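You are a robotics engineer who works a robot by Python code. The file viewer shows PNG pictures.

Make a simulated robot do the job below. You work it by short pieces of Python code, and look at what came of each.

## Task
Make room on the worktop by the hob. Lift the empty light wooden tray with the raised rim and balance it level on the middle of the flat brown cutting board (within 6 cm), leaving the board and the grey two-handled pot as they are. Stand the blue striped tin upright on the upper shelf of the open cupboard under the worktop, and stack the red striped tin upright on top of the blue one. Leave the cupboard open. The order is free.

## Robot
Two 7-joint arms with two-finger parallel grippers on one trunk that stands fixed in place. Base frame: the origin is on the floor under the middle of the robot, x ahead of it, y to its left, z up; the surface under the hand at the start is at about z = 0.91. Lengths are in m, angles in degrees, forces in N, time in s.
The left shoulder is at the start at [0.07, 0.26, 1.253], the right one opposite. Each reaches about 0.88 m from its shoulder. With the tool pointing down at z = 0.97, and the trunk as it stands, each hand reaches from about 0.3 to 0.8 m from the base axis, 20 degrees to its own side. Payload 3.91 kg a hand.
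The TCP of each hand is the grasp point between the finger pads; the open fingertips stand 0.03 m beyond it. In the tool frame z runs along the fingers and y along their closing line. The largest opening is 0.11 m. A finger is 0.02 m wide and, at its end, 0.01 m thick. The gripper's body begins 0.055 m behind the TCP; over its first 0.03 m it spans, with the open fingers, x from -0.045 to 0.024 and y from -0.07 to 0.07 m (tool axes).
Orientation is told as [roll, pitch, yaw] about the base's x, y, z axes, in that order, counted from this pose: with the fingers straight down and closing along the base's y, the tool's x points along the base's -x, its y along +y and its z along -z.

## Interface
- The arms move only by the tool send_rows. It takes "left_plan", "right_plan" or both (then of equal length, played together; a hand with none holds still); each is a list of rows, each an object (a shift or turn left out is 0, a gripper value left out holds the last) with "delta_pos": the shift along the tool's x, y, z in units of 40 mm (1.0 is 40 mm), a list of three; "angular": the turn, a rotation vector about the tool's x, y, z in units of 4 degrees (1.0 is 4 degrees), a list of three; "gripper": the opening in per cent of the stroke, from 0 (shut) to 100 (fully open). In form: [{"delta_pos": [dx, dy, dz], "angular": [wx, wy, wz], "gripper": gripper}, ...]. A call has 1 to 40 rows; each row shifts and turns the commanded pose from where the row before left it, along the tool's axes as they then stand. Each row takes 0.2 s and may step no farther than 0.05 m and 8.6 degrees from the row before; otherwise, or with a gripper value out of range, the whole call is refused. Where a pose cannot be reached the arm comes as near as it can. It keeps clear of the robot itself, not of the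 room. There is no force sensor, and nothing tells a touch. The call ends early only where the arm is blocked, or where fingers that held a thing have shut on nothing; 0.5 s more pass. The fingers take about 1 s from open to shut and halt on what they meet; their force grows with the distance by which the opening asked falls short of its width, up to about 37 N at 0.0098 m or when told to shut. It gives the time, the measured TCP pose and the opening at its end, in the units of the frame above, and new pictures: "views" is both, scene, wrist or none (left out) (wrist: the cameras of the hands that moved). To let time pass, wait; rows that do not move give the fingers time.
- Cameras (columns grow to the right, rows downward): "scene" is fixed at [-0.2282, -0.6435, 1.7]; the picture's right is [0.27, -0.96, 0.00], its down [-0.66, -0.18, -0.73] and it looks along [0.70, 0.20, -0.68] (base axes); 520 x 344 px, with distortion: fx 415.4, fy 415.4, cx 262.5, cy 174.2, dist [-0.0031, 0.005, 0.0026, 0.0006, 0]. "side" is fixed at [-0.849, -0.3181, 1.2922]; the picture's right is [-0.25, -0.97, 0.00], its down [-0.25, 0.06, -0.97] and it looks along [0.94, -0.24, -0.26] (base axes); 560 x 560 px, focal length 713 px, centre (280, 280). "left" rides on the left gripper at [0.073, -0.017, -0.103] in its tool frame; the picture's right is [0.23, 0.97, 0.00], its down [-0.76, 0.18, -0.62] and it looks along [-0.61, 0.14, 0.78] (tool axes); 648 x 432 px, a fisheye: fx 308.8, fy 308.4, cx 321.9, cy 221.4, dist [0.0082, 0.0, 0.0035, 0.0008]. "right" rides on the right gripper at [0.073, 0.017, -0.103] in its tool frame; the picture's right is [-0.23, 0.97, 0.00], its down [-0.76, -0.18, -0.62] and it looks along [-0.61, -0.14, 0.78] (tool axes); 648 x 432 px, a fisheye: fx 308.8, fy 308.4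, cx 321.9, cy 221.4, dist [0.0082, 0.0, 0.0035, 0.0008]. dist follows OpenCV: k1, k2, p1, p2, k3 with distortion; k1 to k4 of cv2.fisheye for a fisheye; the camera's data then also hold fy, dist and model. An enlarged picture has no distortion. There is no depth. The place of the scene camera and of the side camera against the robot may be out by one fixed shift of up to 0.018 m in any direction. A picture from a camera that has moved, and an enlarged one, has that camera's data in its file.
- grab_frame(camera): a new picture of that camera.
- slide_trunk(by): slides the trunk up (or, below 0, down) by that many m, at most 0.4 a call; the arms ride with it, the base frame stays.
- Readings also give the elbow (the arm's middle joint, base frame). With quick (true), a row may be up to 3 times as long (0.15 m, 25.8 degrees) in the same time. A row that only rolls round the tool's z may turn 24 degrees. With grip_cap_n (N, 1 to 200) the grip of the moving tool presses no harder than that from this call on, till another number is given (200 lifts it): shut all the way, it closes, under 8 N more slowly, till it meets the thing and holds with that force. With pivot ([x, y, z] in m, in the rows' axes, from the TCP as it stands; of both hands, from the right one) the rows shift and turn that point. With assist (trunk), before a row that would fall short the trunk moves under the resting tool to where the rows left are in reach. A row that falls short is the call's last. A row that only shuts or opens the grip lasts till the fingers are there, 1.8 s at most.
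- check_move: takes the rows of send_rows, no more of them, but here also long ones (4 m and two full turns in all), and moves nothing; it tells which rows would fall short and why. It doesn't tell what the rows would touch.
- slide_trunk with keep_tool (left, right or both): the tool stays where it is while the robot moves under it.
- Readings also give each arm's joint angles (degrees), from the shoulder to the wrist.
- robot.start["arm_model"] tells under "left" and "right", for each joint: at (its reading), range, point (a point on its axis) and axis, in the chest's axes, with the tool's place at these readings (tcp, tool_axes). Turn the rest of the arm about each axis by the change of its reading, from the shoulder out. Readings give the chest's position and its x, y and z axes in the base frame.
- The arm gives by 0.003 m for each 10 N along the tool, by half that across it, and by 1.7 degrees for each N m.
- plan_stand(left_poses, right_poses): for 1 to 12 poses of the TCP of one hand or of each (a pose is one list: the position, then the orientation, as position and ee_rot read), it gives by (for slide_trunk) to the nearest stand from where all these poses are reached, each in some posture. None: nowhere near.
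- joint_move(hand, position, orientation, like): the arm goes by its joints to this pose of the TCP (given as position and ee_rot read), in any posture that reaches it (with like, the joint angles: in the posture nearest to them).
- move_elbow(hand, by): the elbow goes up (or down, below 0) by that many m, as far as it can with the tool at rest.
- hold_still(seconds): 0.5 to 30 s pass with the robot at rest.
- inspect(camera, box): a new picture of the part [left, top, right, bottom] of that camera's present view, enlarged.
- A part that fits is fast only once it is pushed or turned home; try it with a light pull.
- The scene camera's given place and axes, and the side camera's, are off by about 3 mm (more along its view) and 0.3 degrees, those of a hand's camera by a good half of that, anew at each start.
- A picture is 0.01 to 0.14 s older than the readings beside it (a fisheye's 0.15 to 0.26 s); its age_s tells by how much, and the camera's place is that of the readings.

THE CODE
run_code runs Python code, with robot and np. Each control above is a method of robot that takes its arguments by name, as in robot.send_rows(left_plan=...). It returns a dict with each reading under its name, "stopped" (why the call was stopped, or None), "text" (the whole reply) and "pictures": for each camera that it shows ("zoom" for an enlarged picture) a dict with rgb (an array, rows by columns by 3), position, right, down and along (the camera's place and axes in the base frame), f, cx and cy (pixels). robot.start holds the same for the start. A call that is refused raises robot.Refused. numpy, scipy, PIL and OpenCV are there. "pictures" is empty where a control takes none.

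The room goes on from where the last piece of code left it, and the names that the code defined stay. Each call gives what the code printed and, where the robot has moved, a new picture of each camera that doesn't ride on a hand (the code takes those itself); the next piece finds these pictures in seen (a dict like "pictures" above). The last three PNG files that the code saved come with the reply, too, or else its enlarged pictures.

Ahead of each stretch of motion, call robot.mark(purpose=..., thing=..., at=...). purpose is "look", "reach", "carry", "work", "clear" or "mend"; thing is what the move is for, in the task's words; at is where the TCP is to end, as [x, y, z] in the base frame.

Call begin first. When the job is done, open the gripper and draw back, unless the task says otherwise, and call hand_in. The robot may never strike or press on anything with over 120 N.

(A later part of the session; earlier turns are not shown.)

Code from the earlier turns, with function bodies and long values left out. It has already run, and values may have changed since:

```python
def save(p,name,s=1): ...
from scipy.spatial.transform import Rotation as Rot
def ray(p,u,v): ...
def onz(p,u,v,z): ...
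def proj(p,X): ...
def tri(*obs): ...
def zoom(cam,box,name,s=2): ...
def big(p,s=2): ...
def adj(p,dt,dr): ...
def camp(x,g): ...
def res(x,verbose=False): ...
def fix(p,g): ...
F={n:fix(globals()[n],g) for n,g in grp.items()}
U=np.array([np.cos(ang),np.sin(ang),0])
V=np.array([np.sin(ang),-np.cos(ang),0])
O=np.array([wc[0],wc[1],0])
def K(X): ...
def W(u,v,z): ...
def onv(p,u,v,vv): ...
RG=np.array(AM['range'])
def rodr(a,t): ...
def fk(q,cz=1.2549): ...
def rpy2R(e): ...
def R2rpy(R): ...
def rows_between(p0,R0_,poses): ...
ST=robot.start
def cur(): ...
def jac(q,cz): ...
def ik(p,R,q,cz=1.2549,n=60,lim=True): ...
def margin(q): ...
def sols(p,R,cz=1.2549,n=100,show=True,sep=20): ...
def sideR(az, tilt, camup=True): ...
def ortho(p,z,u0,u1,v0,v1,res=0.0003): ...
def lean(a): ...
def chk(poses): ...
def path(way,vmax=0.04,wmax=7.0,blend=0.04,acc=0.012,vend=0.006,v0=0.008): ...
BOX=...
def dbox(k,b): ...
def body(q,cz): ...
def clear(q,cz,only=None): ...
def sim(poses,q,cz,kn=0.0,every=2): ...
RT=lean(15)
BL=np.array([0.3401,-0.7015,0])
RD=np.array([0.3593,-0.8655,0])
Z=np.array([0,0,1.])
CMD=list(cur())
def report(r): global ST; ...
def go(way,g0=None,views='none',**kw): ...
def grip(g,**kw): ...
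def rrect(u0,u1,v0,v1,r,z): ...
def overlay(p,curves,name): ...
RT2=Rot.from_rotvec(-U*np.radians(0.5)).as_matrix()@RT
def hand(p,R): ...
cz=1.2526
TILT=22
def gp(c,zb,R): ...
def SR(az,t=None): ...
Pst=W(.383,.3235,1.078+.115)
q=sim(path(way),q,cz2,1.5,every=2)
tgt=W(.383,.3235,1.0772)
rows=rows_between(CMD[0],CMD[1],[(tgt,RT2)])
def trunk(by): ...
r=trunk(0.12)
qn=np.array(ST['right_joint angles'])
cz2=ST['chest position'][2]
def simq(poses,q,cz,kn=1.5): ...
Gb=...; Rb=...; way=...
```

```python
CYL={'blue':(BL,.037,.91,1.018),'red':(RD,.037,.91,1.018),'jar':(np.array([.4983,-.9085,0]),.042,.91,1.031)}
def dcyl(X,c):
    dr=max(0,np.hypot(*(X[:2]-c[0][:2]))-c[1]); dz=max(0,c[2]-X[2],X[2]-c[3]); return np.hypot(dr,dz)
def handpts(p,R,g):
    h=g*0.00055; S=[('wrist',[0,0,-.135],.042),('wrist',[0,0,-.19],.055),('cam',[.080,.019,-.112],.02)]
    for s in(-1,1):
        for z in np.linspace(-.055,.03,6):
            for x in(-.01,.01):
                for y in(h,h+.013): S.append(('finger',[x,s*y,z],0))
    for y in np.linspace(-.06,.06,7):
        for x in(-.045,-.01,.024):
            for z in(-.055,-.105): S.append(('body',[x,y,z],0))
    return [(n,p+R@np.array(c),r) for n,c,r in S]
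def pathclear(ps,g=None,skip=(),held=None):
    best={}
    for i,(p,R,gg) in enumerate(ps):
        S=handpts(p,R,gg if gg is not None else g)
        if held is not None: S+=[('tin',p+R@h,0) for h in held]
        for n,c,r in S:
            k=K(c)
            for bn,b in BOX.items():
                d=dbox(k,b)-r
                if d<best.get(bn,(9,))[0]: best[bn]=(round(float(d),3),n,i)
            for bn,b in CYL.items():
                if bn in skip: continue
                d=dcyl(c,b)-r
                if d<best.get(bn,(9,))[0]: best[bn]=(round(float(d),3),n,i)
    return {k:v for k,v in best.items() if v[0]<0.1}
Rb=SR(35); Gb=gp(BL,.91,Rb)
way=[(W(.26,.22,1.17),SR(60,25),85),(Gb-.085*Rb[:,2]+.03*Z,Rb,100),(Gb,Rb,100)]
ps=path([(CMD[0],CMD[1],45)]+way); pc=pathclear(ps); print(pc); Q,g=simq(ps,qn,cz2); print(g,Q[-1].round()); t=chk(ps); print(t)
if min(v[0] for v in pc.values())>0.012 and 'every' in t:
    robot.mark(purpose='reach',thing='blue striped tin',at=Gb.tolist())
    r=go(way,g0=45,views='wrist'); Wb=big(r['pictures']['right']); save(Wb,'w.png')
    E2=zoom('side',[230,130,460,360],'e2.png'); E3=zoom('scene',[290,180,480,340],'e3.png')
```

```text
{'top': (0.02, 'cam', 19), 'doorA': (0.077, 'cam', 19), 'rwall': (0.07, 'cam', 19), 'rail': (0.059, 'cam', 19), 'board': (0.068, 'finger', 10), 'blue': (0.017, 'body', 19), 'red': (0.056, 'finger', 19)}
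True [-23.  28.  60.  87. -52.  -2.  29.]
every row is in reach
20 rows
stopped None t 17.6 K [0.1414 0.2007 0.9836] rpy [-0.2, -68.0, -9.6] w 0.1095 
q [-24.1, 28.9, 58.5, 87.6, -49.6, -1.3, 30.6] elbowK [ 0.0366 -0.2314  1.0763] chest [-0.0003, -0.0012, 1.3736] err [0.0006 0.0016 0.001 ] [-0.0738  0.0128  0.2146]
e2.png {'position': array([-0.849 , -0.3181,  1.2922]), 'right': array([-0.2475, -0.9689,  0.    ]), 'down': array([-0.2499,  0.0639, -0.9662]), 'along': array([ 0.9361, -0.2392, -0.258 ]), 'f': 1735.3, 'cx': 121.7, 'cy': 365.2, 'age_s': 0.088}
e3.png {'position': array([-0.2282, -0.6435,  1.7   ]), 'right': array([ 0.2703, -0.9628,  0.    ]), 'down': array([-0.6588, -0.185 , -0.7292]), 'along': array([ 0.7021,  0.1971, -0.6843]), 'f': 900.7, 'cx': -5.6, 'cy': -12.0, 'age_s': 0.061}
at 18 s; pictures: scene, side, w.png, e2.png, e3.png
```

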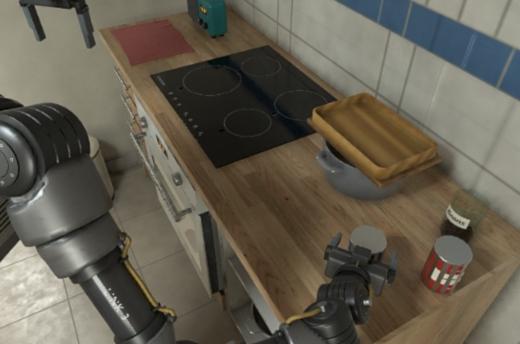

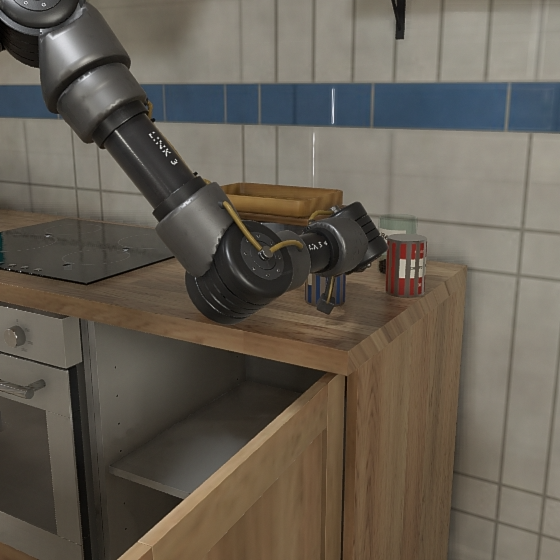

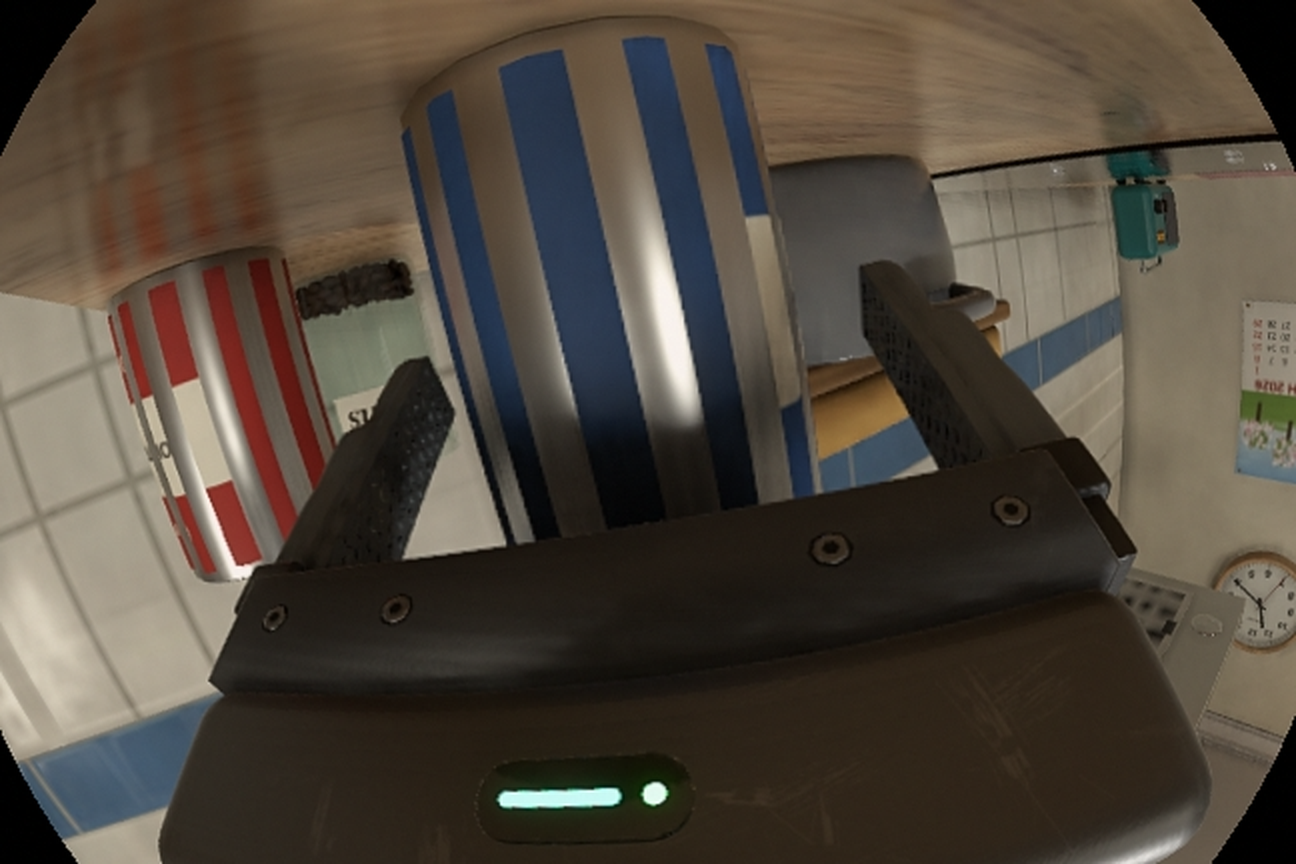

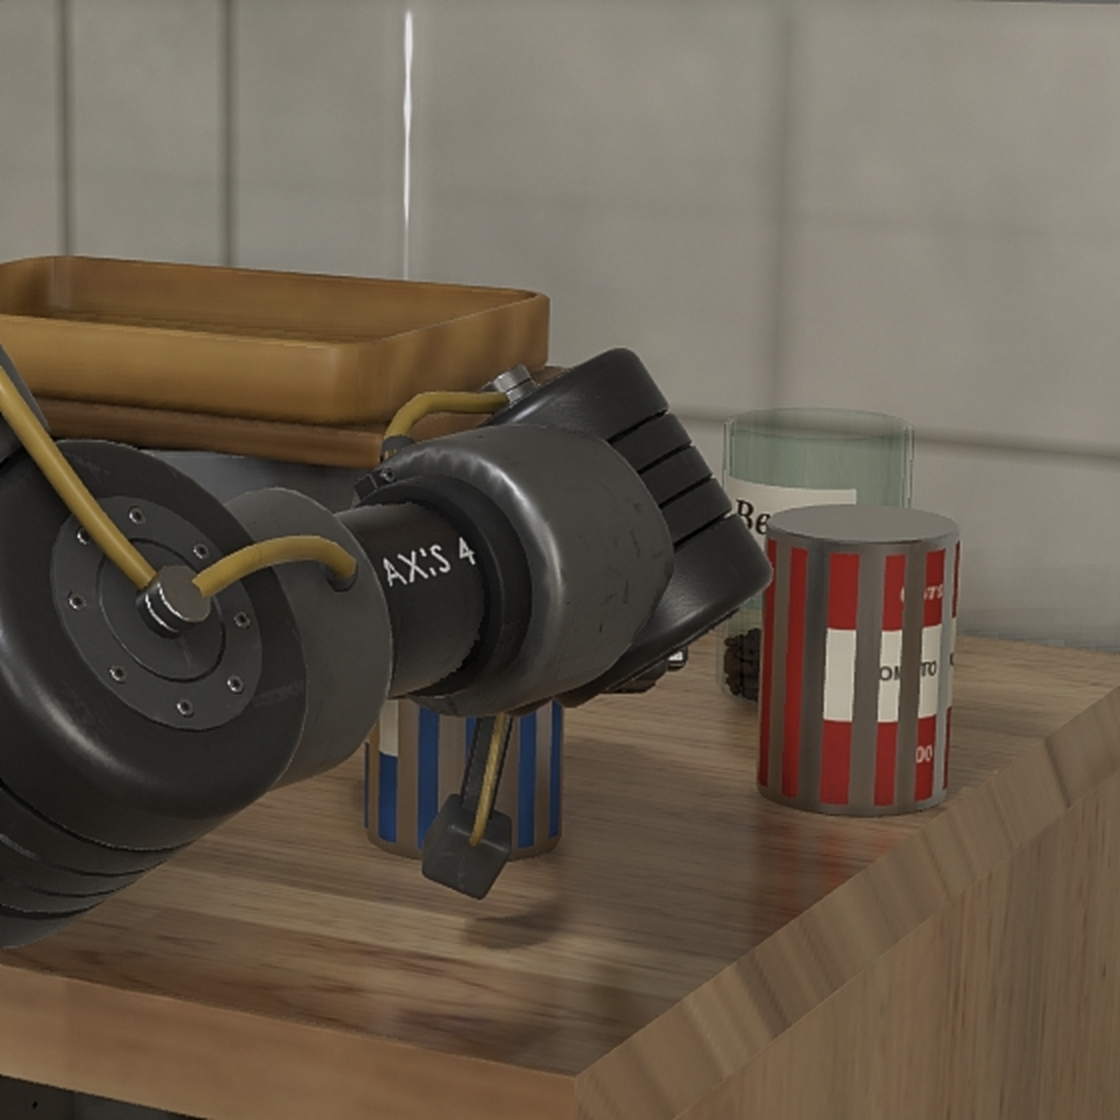

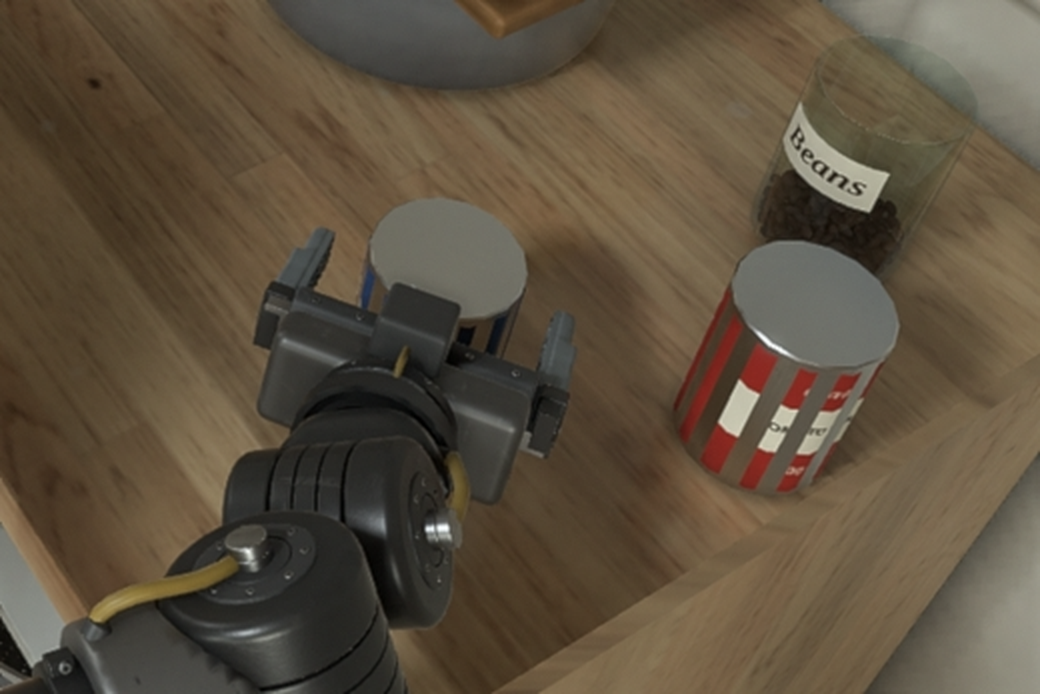

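```python
def circ(c,z,r=.037): 
    a=np.linspace(0,2*np.pi,49); return np.stack([c[0]+r*np.cos(a),c[1]+r*np.sin(a),np.full(49,z)],1)
r=grip(0,views='wrist'); Wb2=big(r['pictures']['right'])
pB,RB=cur()
overlay(Wb2,[circ(BL,z) for z in(.91,.94,.98,1.018)]+[circ(RD,z) for z in(.91,1.018)],'o.png')
held=[RB.T@(x-pB) for z in(.91,.945,.98,1.018) for x in circ(BL,z)[::3]]
qn=np.array(ST['right_joint angles'])
PL=W(.385,.145,0); Rp=SR(15); ZS=0.5203
Gp=gp(PL,ZS,Rp)
for (ue,aze) in[(.45,55),(.42,55),(.40,50),(.47,55)]:
    w2=[(Gb+.04*Z,Rb),(W(ue,-.085,1.02),SR(aze)),(W(ue,-.08,.80),SR(aze-15)),(W((ue+.385)/2,-.02,.72),SR(25)),(Gp+.125*Z,Rp)]
    ps=path([tuple(CMD)]+w2); Q2,g=simq(ps,qn,cz2); print(ue,aze,len(ps),g,Q2.min(0).round(),Q2.max(0).round(),np.abs(np.diff(Q2,axis=0)).max(),chk(ps)); print(pathclear(ps,67,skip=('blue',),held=held)); print(min(clear(q,cz2,('upper','fore')) for q in Q2))
```

```text
stopped None t 19.1 K [0.1411 0.2008 0.9837] rpy [-0.1, -68.0, -9.8] w 0.0729 
q [-24.1, 28.8, 58.6, 87.9, -49.6, -1.4, 30.7] elbowK [ 0.036  -0.232   1.0772] chest [-0.0005, -0.0011, 1.3737] err [0.0005 0.0014 0.0011] [-0.0369  0.0064  0.1073]
0.45 55 27 True [-29. -23.  36.  51. -54. -27. -21.] [  6.  29.  61. 139. -15.  13.  40.] 11.867877450263851 every row is in reach
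{'top': (0.012, 'tin', 0), 'doorA': (0.089, 'cam', 0), 'rwall': (0.082, 'cam', 0), 'rail': (0.039, 'wrist', 26), 'board': (0.09, 'tin', 1), 'red': (0.074, 'finger', 0)}
(np.float64(0.031209466314996125), 'fore', 'top')
0.42 55 26 True [-31. -21.  39.  51. -55. -23. -20.] [  6.  29.  61. 138. -15.  13.  40.] 11.05961301150445 every row is in reach
{'top': (0.013, 'tin', 0), 'doorA': (0.089, 'cam', 0), 'rwall': (0.083, 'cam', 0), 'rail': (0.039, 'wrist', 25), 'board': (0.091, 'tin', 1), 'red': (0.074, 'finger', 0)}
(np.float64(0.03116166606258052), 'fore', 'top')
0.4 50 26 True [-33. -23.  42.  51. -53. -22. -19.] [  6.  29.  61. 139. -15.  13.  40.] 10.482652396117246 every row is in reach
{'top': (0.012, 'tin', 0), 'doorA': (0.089, 'cam', 0), 'rwall': (0.082, 'cam', 0), 'rail': (0.039, 'wrist', 25), 'board': (0.091, 'tin', 0), 'red': (0.074, 'finger', 0)}
(np.float64(0.03119953534798004), 'fore', 'top')
0.47 55 27 True [-28. -23.  33.  51. -53. -30. -20.] [  5.  29.  61. 138. -13.  13.  40.] 11.96169427858692 every row is in reach
{'top': (0.013, 'tin', 0), 'doorA': (0.089, 'cam', 0), 'rwall': (0.083, 'cam', 0), 'rail': (0.039, 'wrist', 26), 'board': (0.09, 'tin', 1), 'red': (0.074, 'finger', 0)}
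(np.float64(0.03133666814166491), 'fore', 'top')
at 19 s; pictures: scene, side, o.png
```

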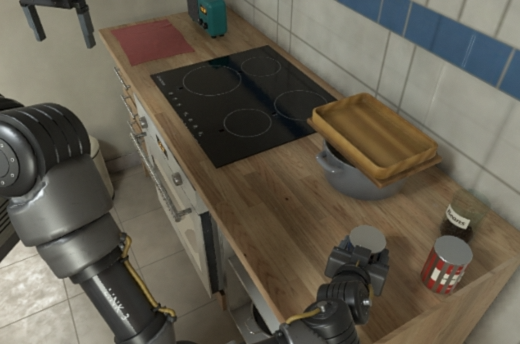

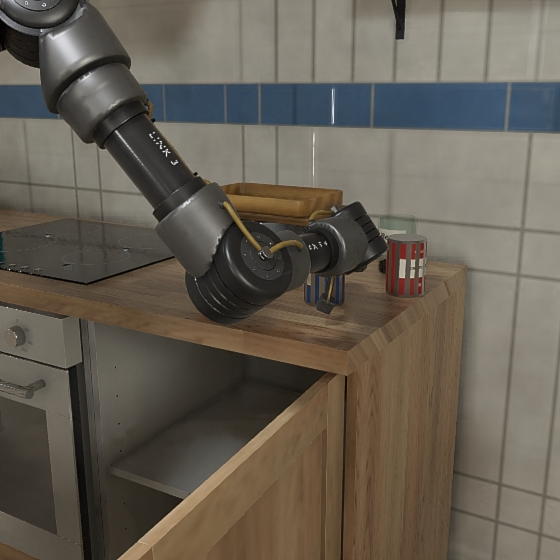

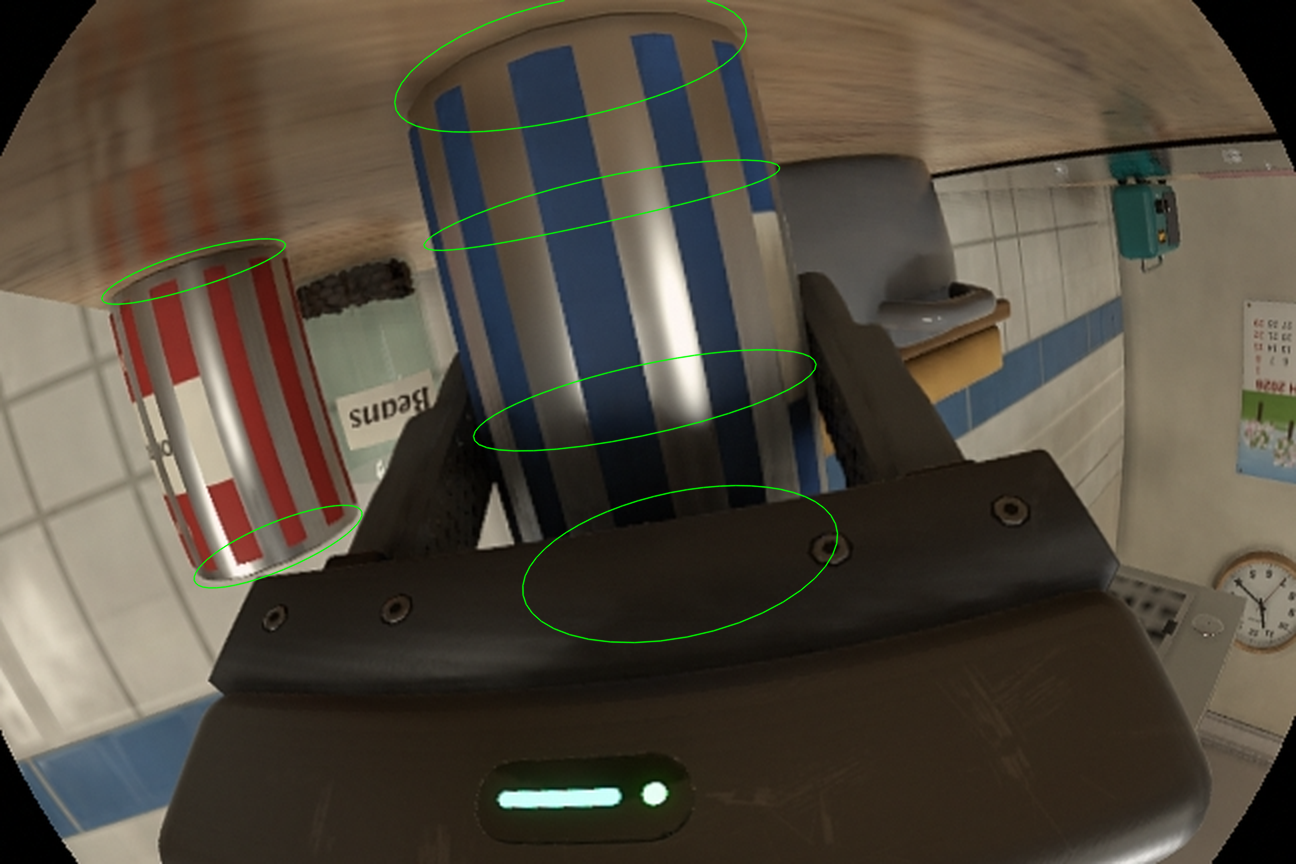

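```python
w2=[(Gb+.04*Z,Rb),(W(.42,-.088,1.025),SR(55)),(W(.42,-.08,.79),SR(40)),(W(.405,0.0,.73),SR(28))]
ps=path([tuple(CMD)]+w2); pc=pathclear(ps[3:],67,skip=('blue',),held=held); print(pc); t=chk(ps); print(t)
if min(v[0] for v in pc.values())>0.025 and 'every' in t:
    robot.mark(purpose='carry',thing='blue striped tin',at=Gp.tolist())
    r=go(w2,views='wrist'); Wc=big(r['pictures']['right']); save(Wc,'w.png')
    E2=zoom('side',[60,280,340,560],'e2.png'); E3=zoom('scene',[130,200,330,344],'e3.png')
```

```text
{'top': (0.026, 'finger', 12), 'rail': (0.066, 'tin', 16)}
every row is in reach
23 rows
stopped None t 24.8 K [ 0.406  -0.0016  0.7311] rpy [-0.2, -68.2, -16.7] w 0.0729 
q [-17.0, -5.3, 20.0, 73.0, -4.0, 12.9, -1.4] elbowK [ 0.2258 -0.369   1.0014] chest [0.0009, -0.0002, 1.3733] err [-0.0005  0.0018  0.0011] [-0.1294 -0.1698  0.1144]
e2.png {'position': array([-0.849 , -0.3181,  1.2922]), 'right': array([-0.2475, -0.9689,  0.    ]), 'down': array([-0.2499,  0.0639, -0.9662]), 'along': array([ 0.9361, -0.2392, -0.258 ]), 'f': 1425.4, 'cx': 440.0, 'cy': 0.0, 'age_s': 0.088}
e3.png {'position': array([-0.2282, -0.6435,  1.7   ]), 'right': array([ 0.2703, -0.9628,  0.    ]), 'down': array([-0.6588, -0.185 , -0.7292]), 'along': array([ 0.7021,  0.1971, -0.6843]), 'f': 1002.0, 'cx': 338.4, 'cy': -62.0, 'age_s': 0.061}
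at 25 s; pictures: scene, side, w.png, e2.png, e3.png
```

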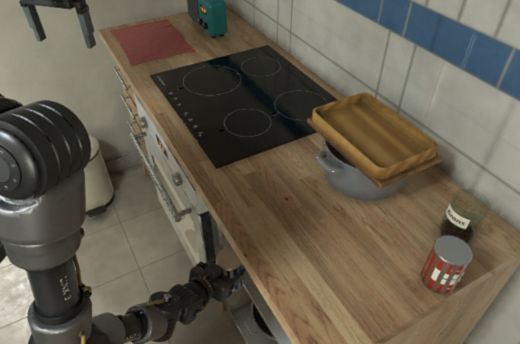

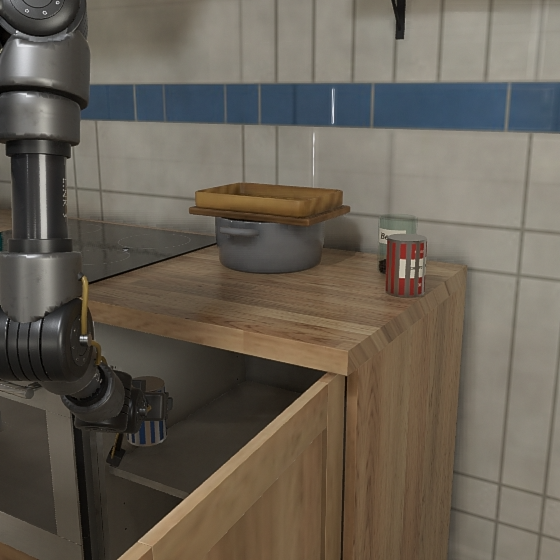

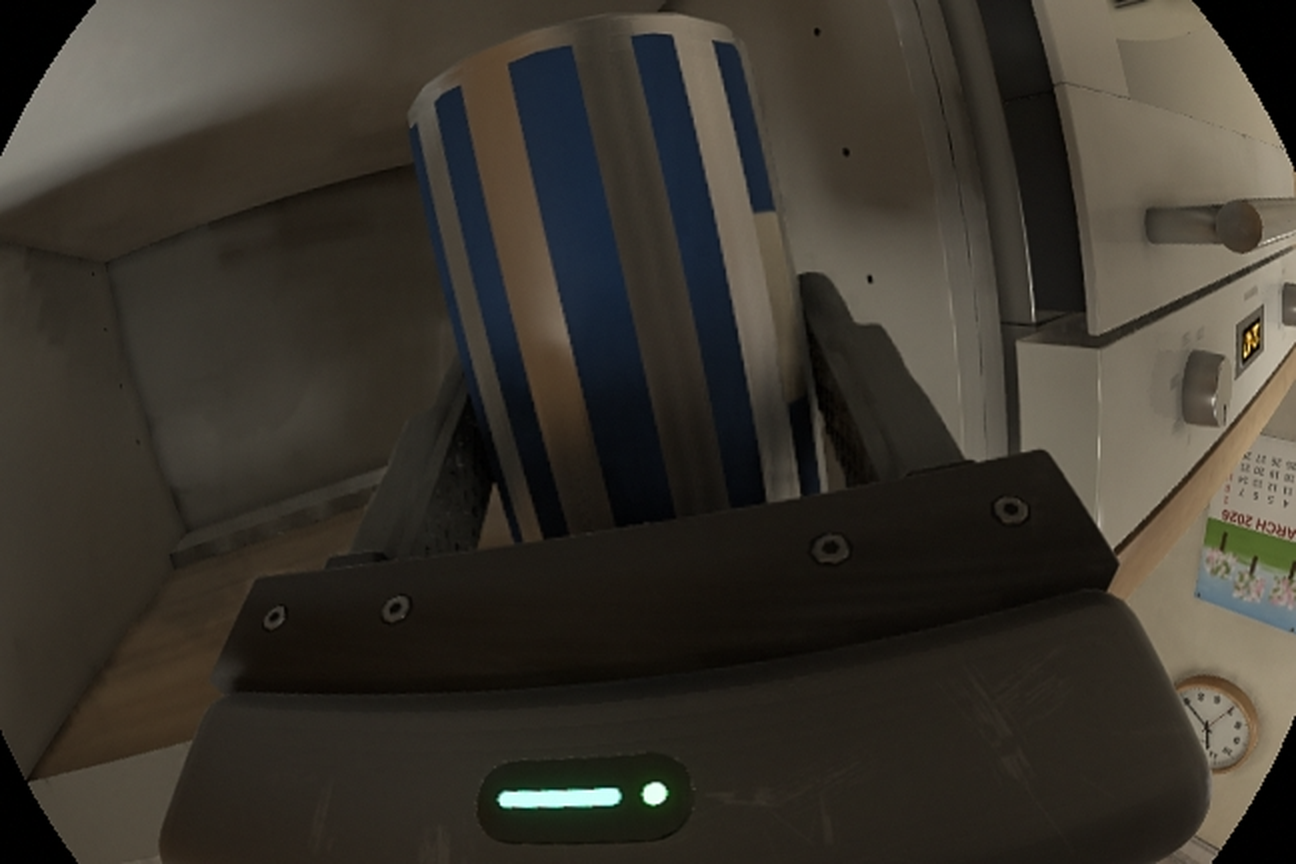

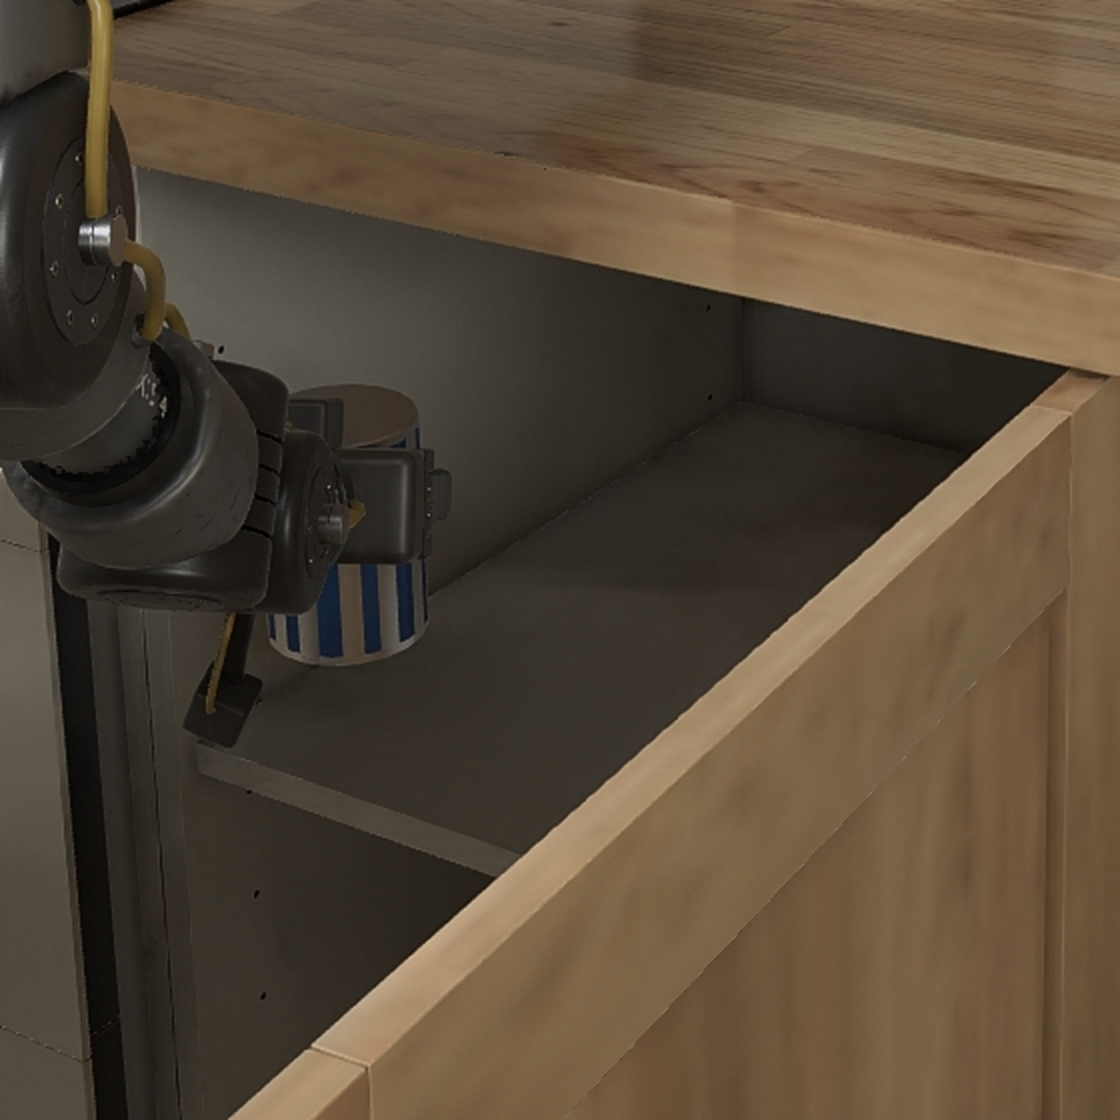

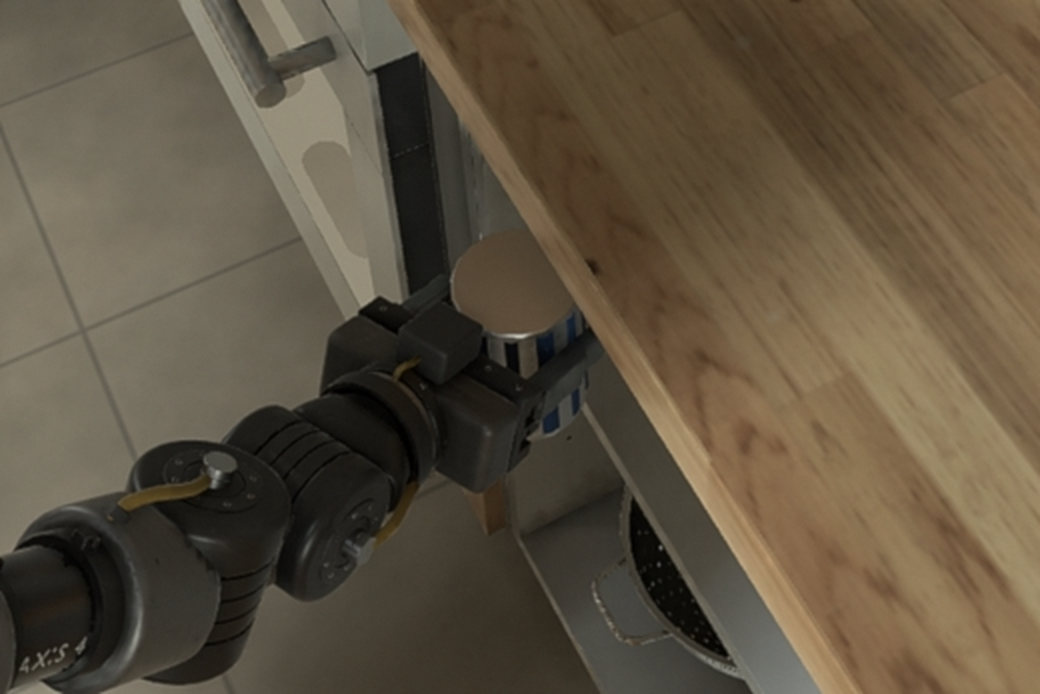

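```python
for a,b in[((870,279),(367,290)),((846,152),(375,412)),((817,32),(383,532))]:
    s=tri((Wc,*a),(F['D1'],*b)); print(K(s[0]),s[1])
print('back corner',K(onv(Wc,107,262,0.5907)))
def onu(p,u,v,uu):
    o,d=ray(p,u,v); t=(uu-(o-O)@U)/(d@U); return o+t*d
print('shelf at left wall',K(onu(Wc,664,6,0.574)),'rail',K(onu(Wc,30,779,0.038)))
r=trunk(-0.11)
Gp=gp(PL,ZS,Rp)
w3=[(Gp+.02*Z,Rp),(Gp+.001*Z,Rp)]
ps=path([tuple(CMD)]+w3,blend=.02,vmax=.035,vend=.003); pc=pathclear(ps[:-2],67,skip=('blue',),held=held); print(pc); t=chk(ps); print(t)
if 'every' in t:
    r=go(w3,blend=.02,vmax=.035,vend=.003,acc=.009,views='wrist'); Wd=big(r['pictures']['right']); save(Wd,'w.png')
    E2=zoom('side',[120,370,280,530],'e2.png')
```

```text
[0.5779 0.1088 0.7269] [0.0014, 0.0014]
[0.5772 0.1081 0.6636] [0.0015, 0.0015]
[0.5716 0.1023 0.6032] [0.0014, 0.0014]
back corner [0.0454 0.5907 0.5224]
shelf at left wall [0.574  0.2439 0.5227] rail [0.038  0.1778 0.8718]
stopped None t 26.8 K [ 0.4057 -0.0016  0.6218] rpy [-0.2, -68.2, -16.6] w 0.0729 
q [-16.7, -5.8, 21.3, 72.9, -5.3, 12.9, -2.5] elbowK [ 0.2278 -0.3715  0.8953] chest [0.0003, 0.0006, 1.2634] err [-0.0007  0.0016  0.0018] [-0.1292 -0.1699  0.2144]
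{'shelf': (0.015, 'tin', 5)}
every row is in reach
9 rows
stopped None t 28.9 K [0.3843 0.1372 0.5954] rpy [0.3, -67.9, -30.3] w 0.0729 
q [3.2, 1.9, 28.4, 46.5, 1.4, 17.7, 1.3] elbowK [ 0.279  -0.2446  0.89  ] chest [0.0006, 0.0003, 1.2633] err [-0.0003  0.0017  0.0015] [ 0.1476  0.0299 -0.0219]
e2.png {'position': array([-0.849 , -0.3181,  1.2922]), 'right': array([-0.2475, -0.9689,  0.    ]), 'down': array([-0.2499,  0.0639, -0.9662]), 'along': array([ 0.9361, -0.2392, -0.258 ]), 'f': 2494.5, 'cx': 560.0, 'cy': -315.0, 'age_s': 0.049}
at 29 s; pictures: scene, side, w.png, e2.png
```

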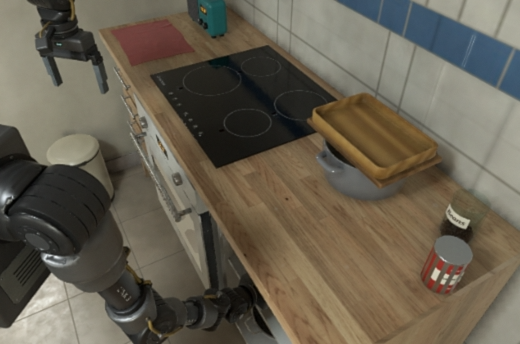

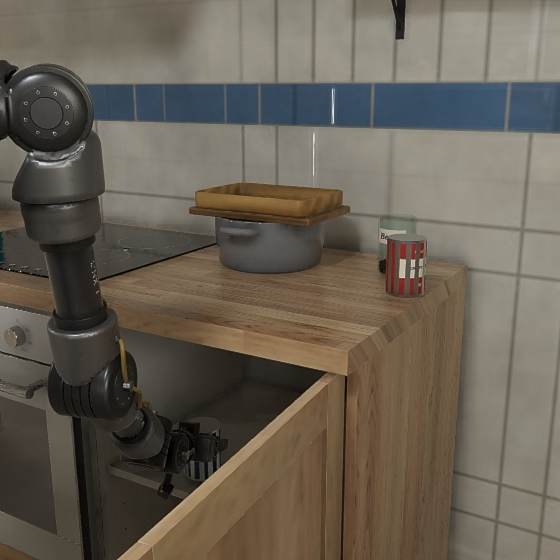

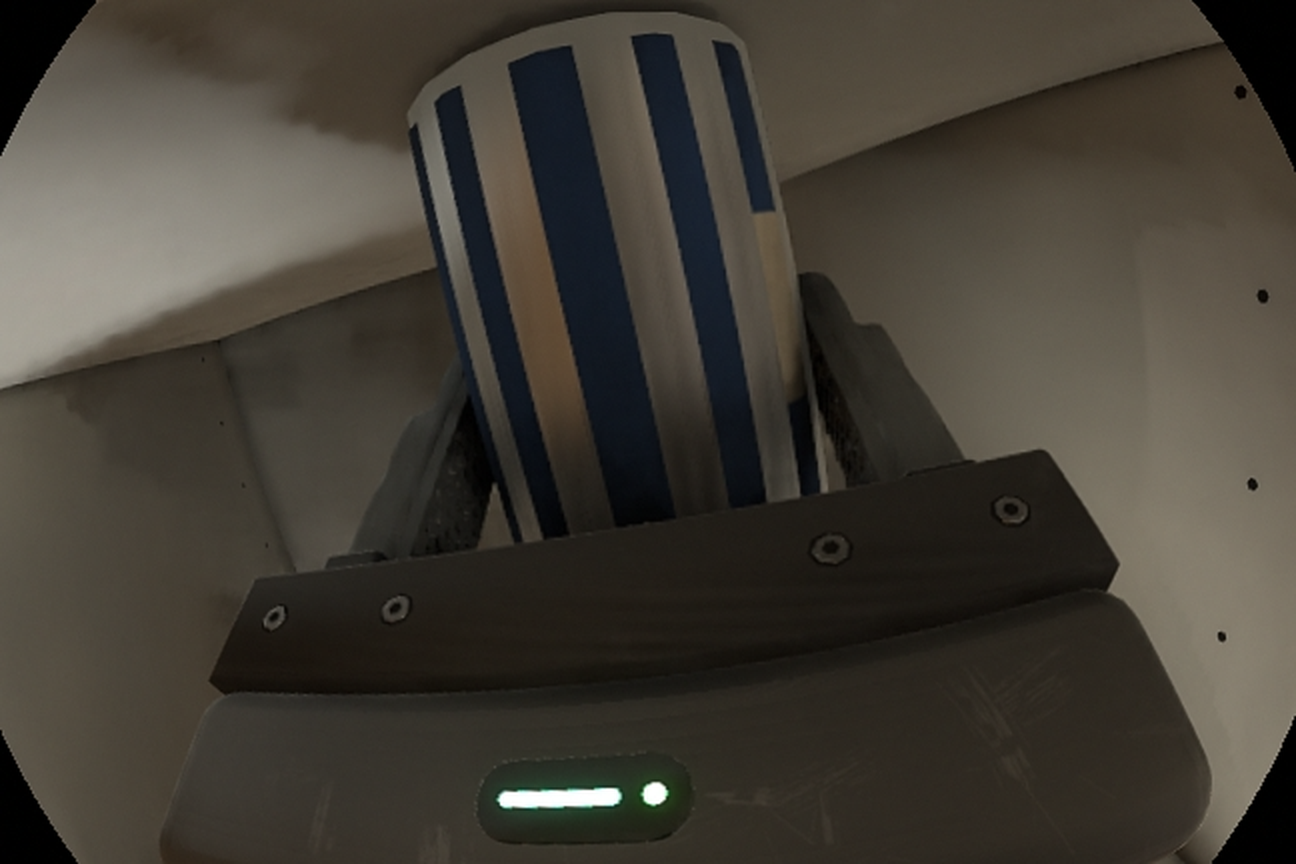

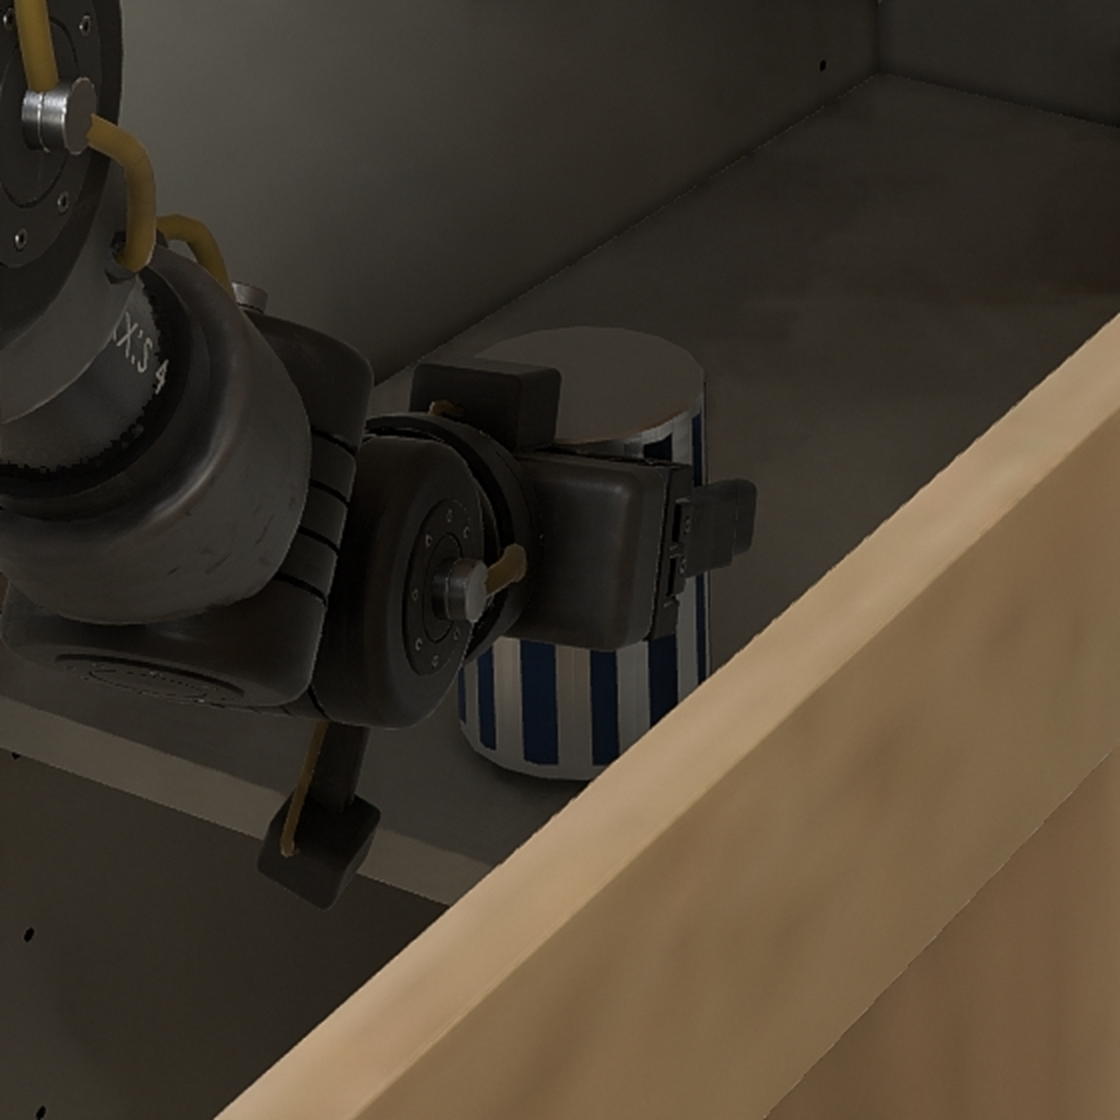

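```python
for uv in[(1200,48),(1000,107),(800,173)]: print(K(onu(Wd,*uv,0.575)))
for uv in[(2,389),(219,340)]: print(K(onu(Wd,*uv,0.04)))
def tin_from_edges(p,Ls,Rs,r=0.0368):
    A=[];b=[]
    for uvs,s in((Ls,1),(Rs,-1)):
        for uv in uvs:
            o,d=ray(p,*uv); n=np.array([-d[1],d[0]]);n/=np.linalg.norm(n); A.append(n); b.append(n@o[:2]+s*r)
    c=np.linalg.lstsq(np.array(A),np.array(b),rcond=None)[0]; return np.array([*c,0]),np.array(A)@c-b
def z_on_cyl(p,uv,c,r=0.0368):
    o,d=ray(p,*uv); w=o[:2]-c[:2]; a=d[:2]@d[:2]; bb=w@d[:2]; t=(-bb-np.sqrt(bb*bb-a*(w@w-r*r)))/a; return (o+t*d)[2]
for P in(Wb2,Wd):
    c,e=tin_from_edges(P,[(409,128),(457,340),(513,540)],[(752,75),(779,210),(828,485)]); print(K(c),e,z_on_cyl(P,(570,17),c))
```

```text
[0.575  0.1202 0.5177]
[0.575  0.2241 0.5184]
[0.575  0.4441 0.514 ]
[0.04   0.3019 0.5164]
[0.04   0.6033 0.515 ]
[0.1462 0.2111 0.    ] [-0.0001 -0.0001  0.0001 -0.0002  0.0006 -0.0004] 0.9109059911033865
[0.3864 0.1487 0.    ] [-0.0002 -0.0001  0.0003 -0.0003  0.0005 -0.0002] 0.5211848962112863
at 29 s; pictures: none, as the robot has not moved
```

```python
tgt=CMD[0]-0.0028*Z
rows=rows_between(CMD[0],CMD[1],[(tgt,CMD[1]),(tgt,CMD[1])])
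r=robot.send_rows(right_plan=rows); CMD[0]=tgt; report(r); pSet,RSet=cur()
h=np.cos(np.radians(15))*V+np.sin(np.radians(15))*U
out=tgt-0.14*h+0.03*Z
robot.mark(purpose='clear',thing='blue striped tin',at=out.tolist())
r=grip(90,views='wrist'); We=big(r['pictures']['right']); save(We,'w0.png')
r=go([(out,SR(20))],views='wrist'); Wf=big(r['pictures']['right']); save(Wf,'w.png')
E2=zoom('side',[120,370,280,530],'e2.png')
```

```text
stopped None t 30.1 K [0.3829 0.1381 0.593 ] rpy [0.1, -68.1, -30.1] w 0.0729 
q [3.7, 2.3, 28.4, 44.9, 1.4, 18.9, 1.3] elbowK [ 0.2786 -0.2403  0.8894] chest [0.0002, 0.001, 1.2634] err [-0.0007  0.0001  0.0019] [-0.0177 -0.1053 -0.0072]
stopped None t 31.0 K [0.3837 0.139  0.5908] rpy [0.1, -68.1, -30.1] w 0.099 
q [3.9, 2.4, 28.4, 44.3, 1.4, 19.1, 1.3] elbowK [ 0.2784 -0.2392  0.8883] chest [-0.0001, 0.001, 1.2633] err [ 0.0005  0.     -0.0003] [-0.0177 -0.1053 -0.0072]
7 rows
stopped None t 32.8 K [0.3483 0.0024 0.6216] rpy [-0.8, -67.9, -24.3] w 0.099 
q [-19.0, -6.6, 25.4, 74.4, -1.8, 13.7, 1.1] elbowK [ 0.2178 -0.3851  0.8984] chest [-0.0001, 0.0009, 1.2633] err [0.0001 0.0016 0.0005] [-0.2313  0.2161 -0.0415]
e2.png {'position': array([-0.849 , -0.3181,  1.2922]), 'right': array([-0.2475, -0.9689,  0.    ]), 'down': array([-0.2499,  0.0639, -0.9662]), 'along': array([ 0.9361, -0.2392, -0.258 ]), 'f': 2494.5, 'cx': 560.0, 'cy': -315.0, 'age_s': 0.086}
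at 33 s; pictures: scene, side, w0.png, w.png, e2.png
```

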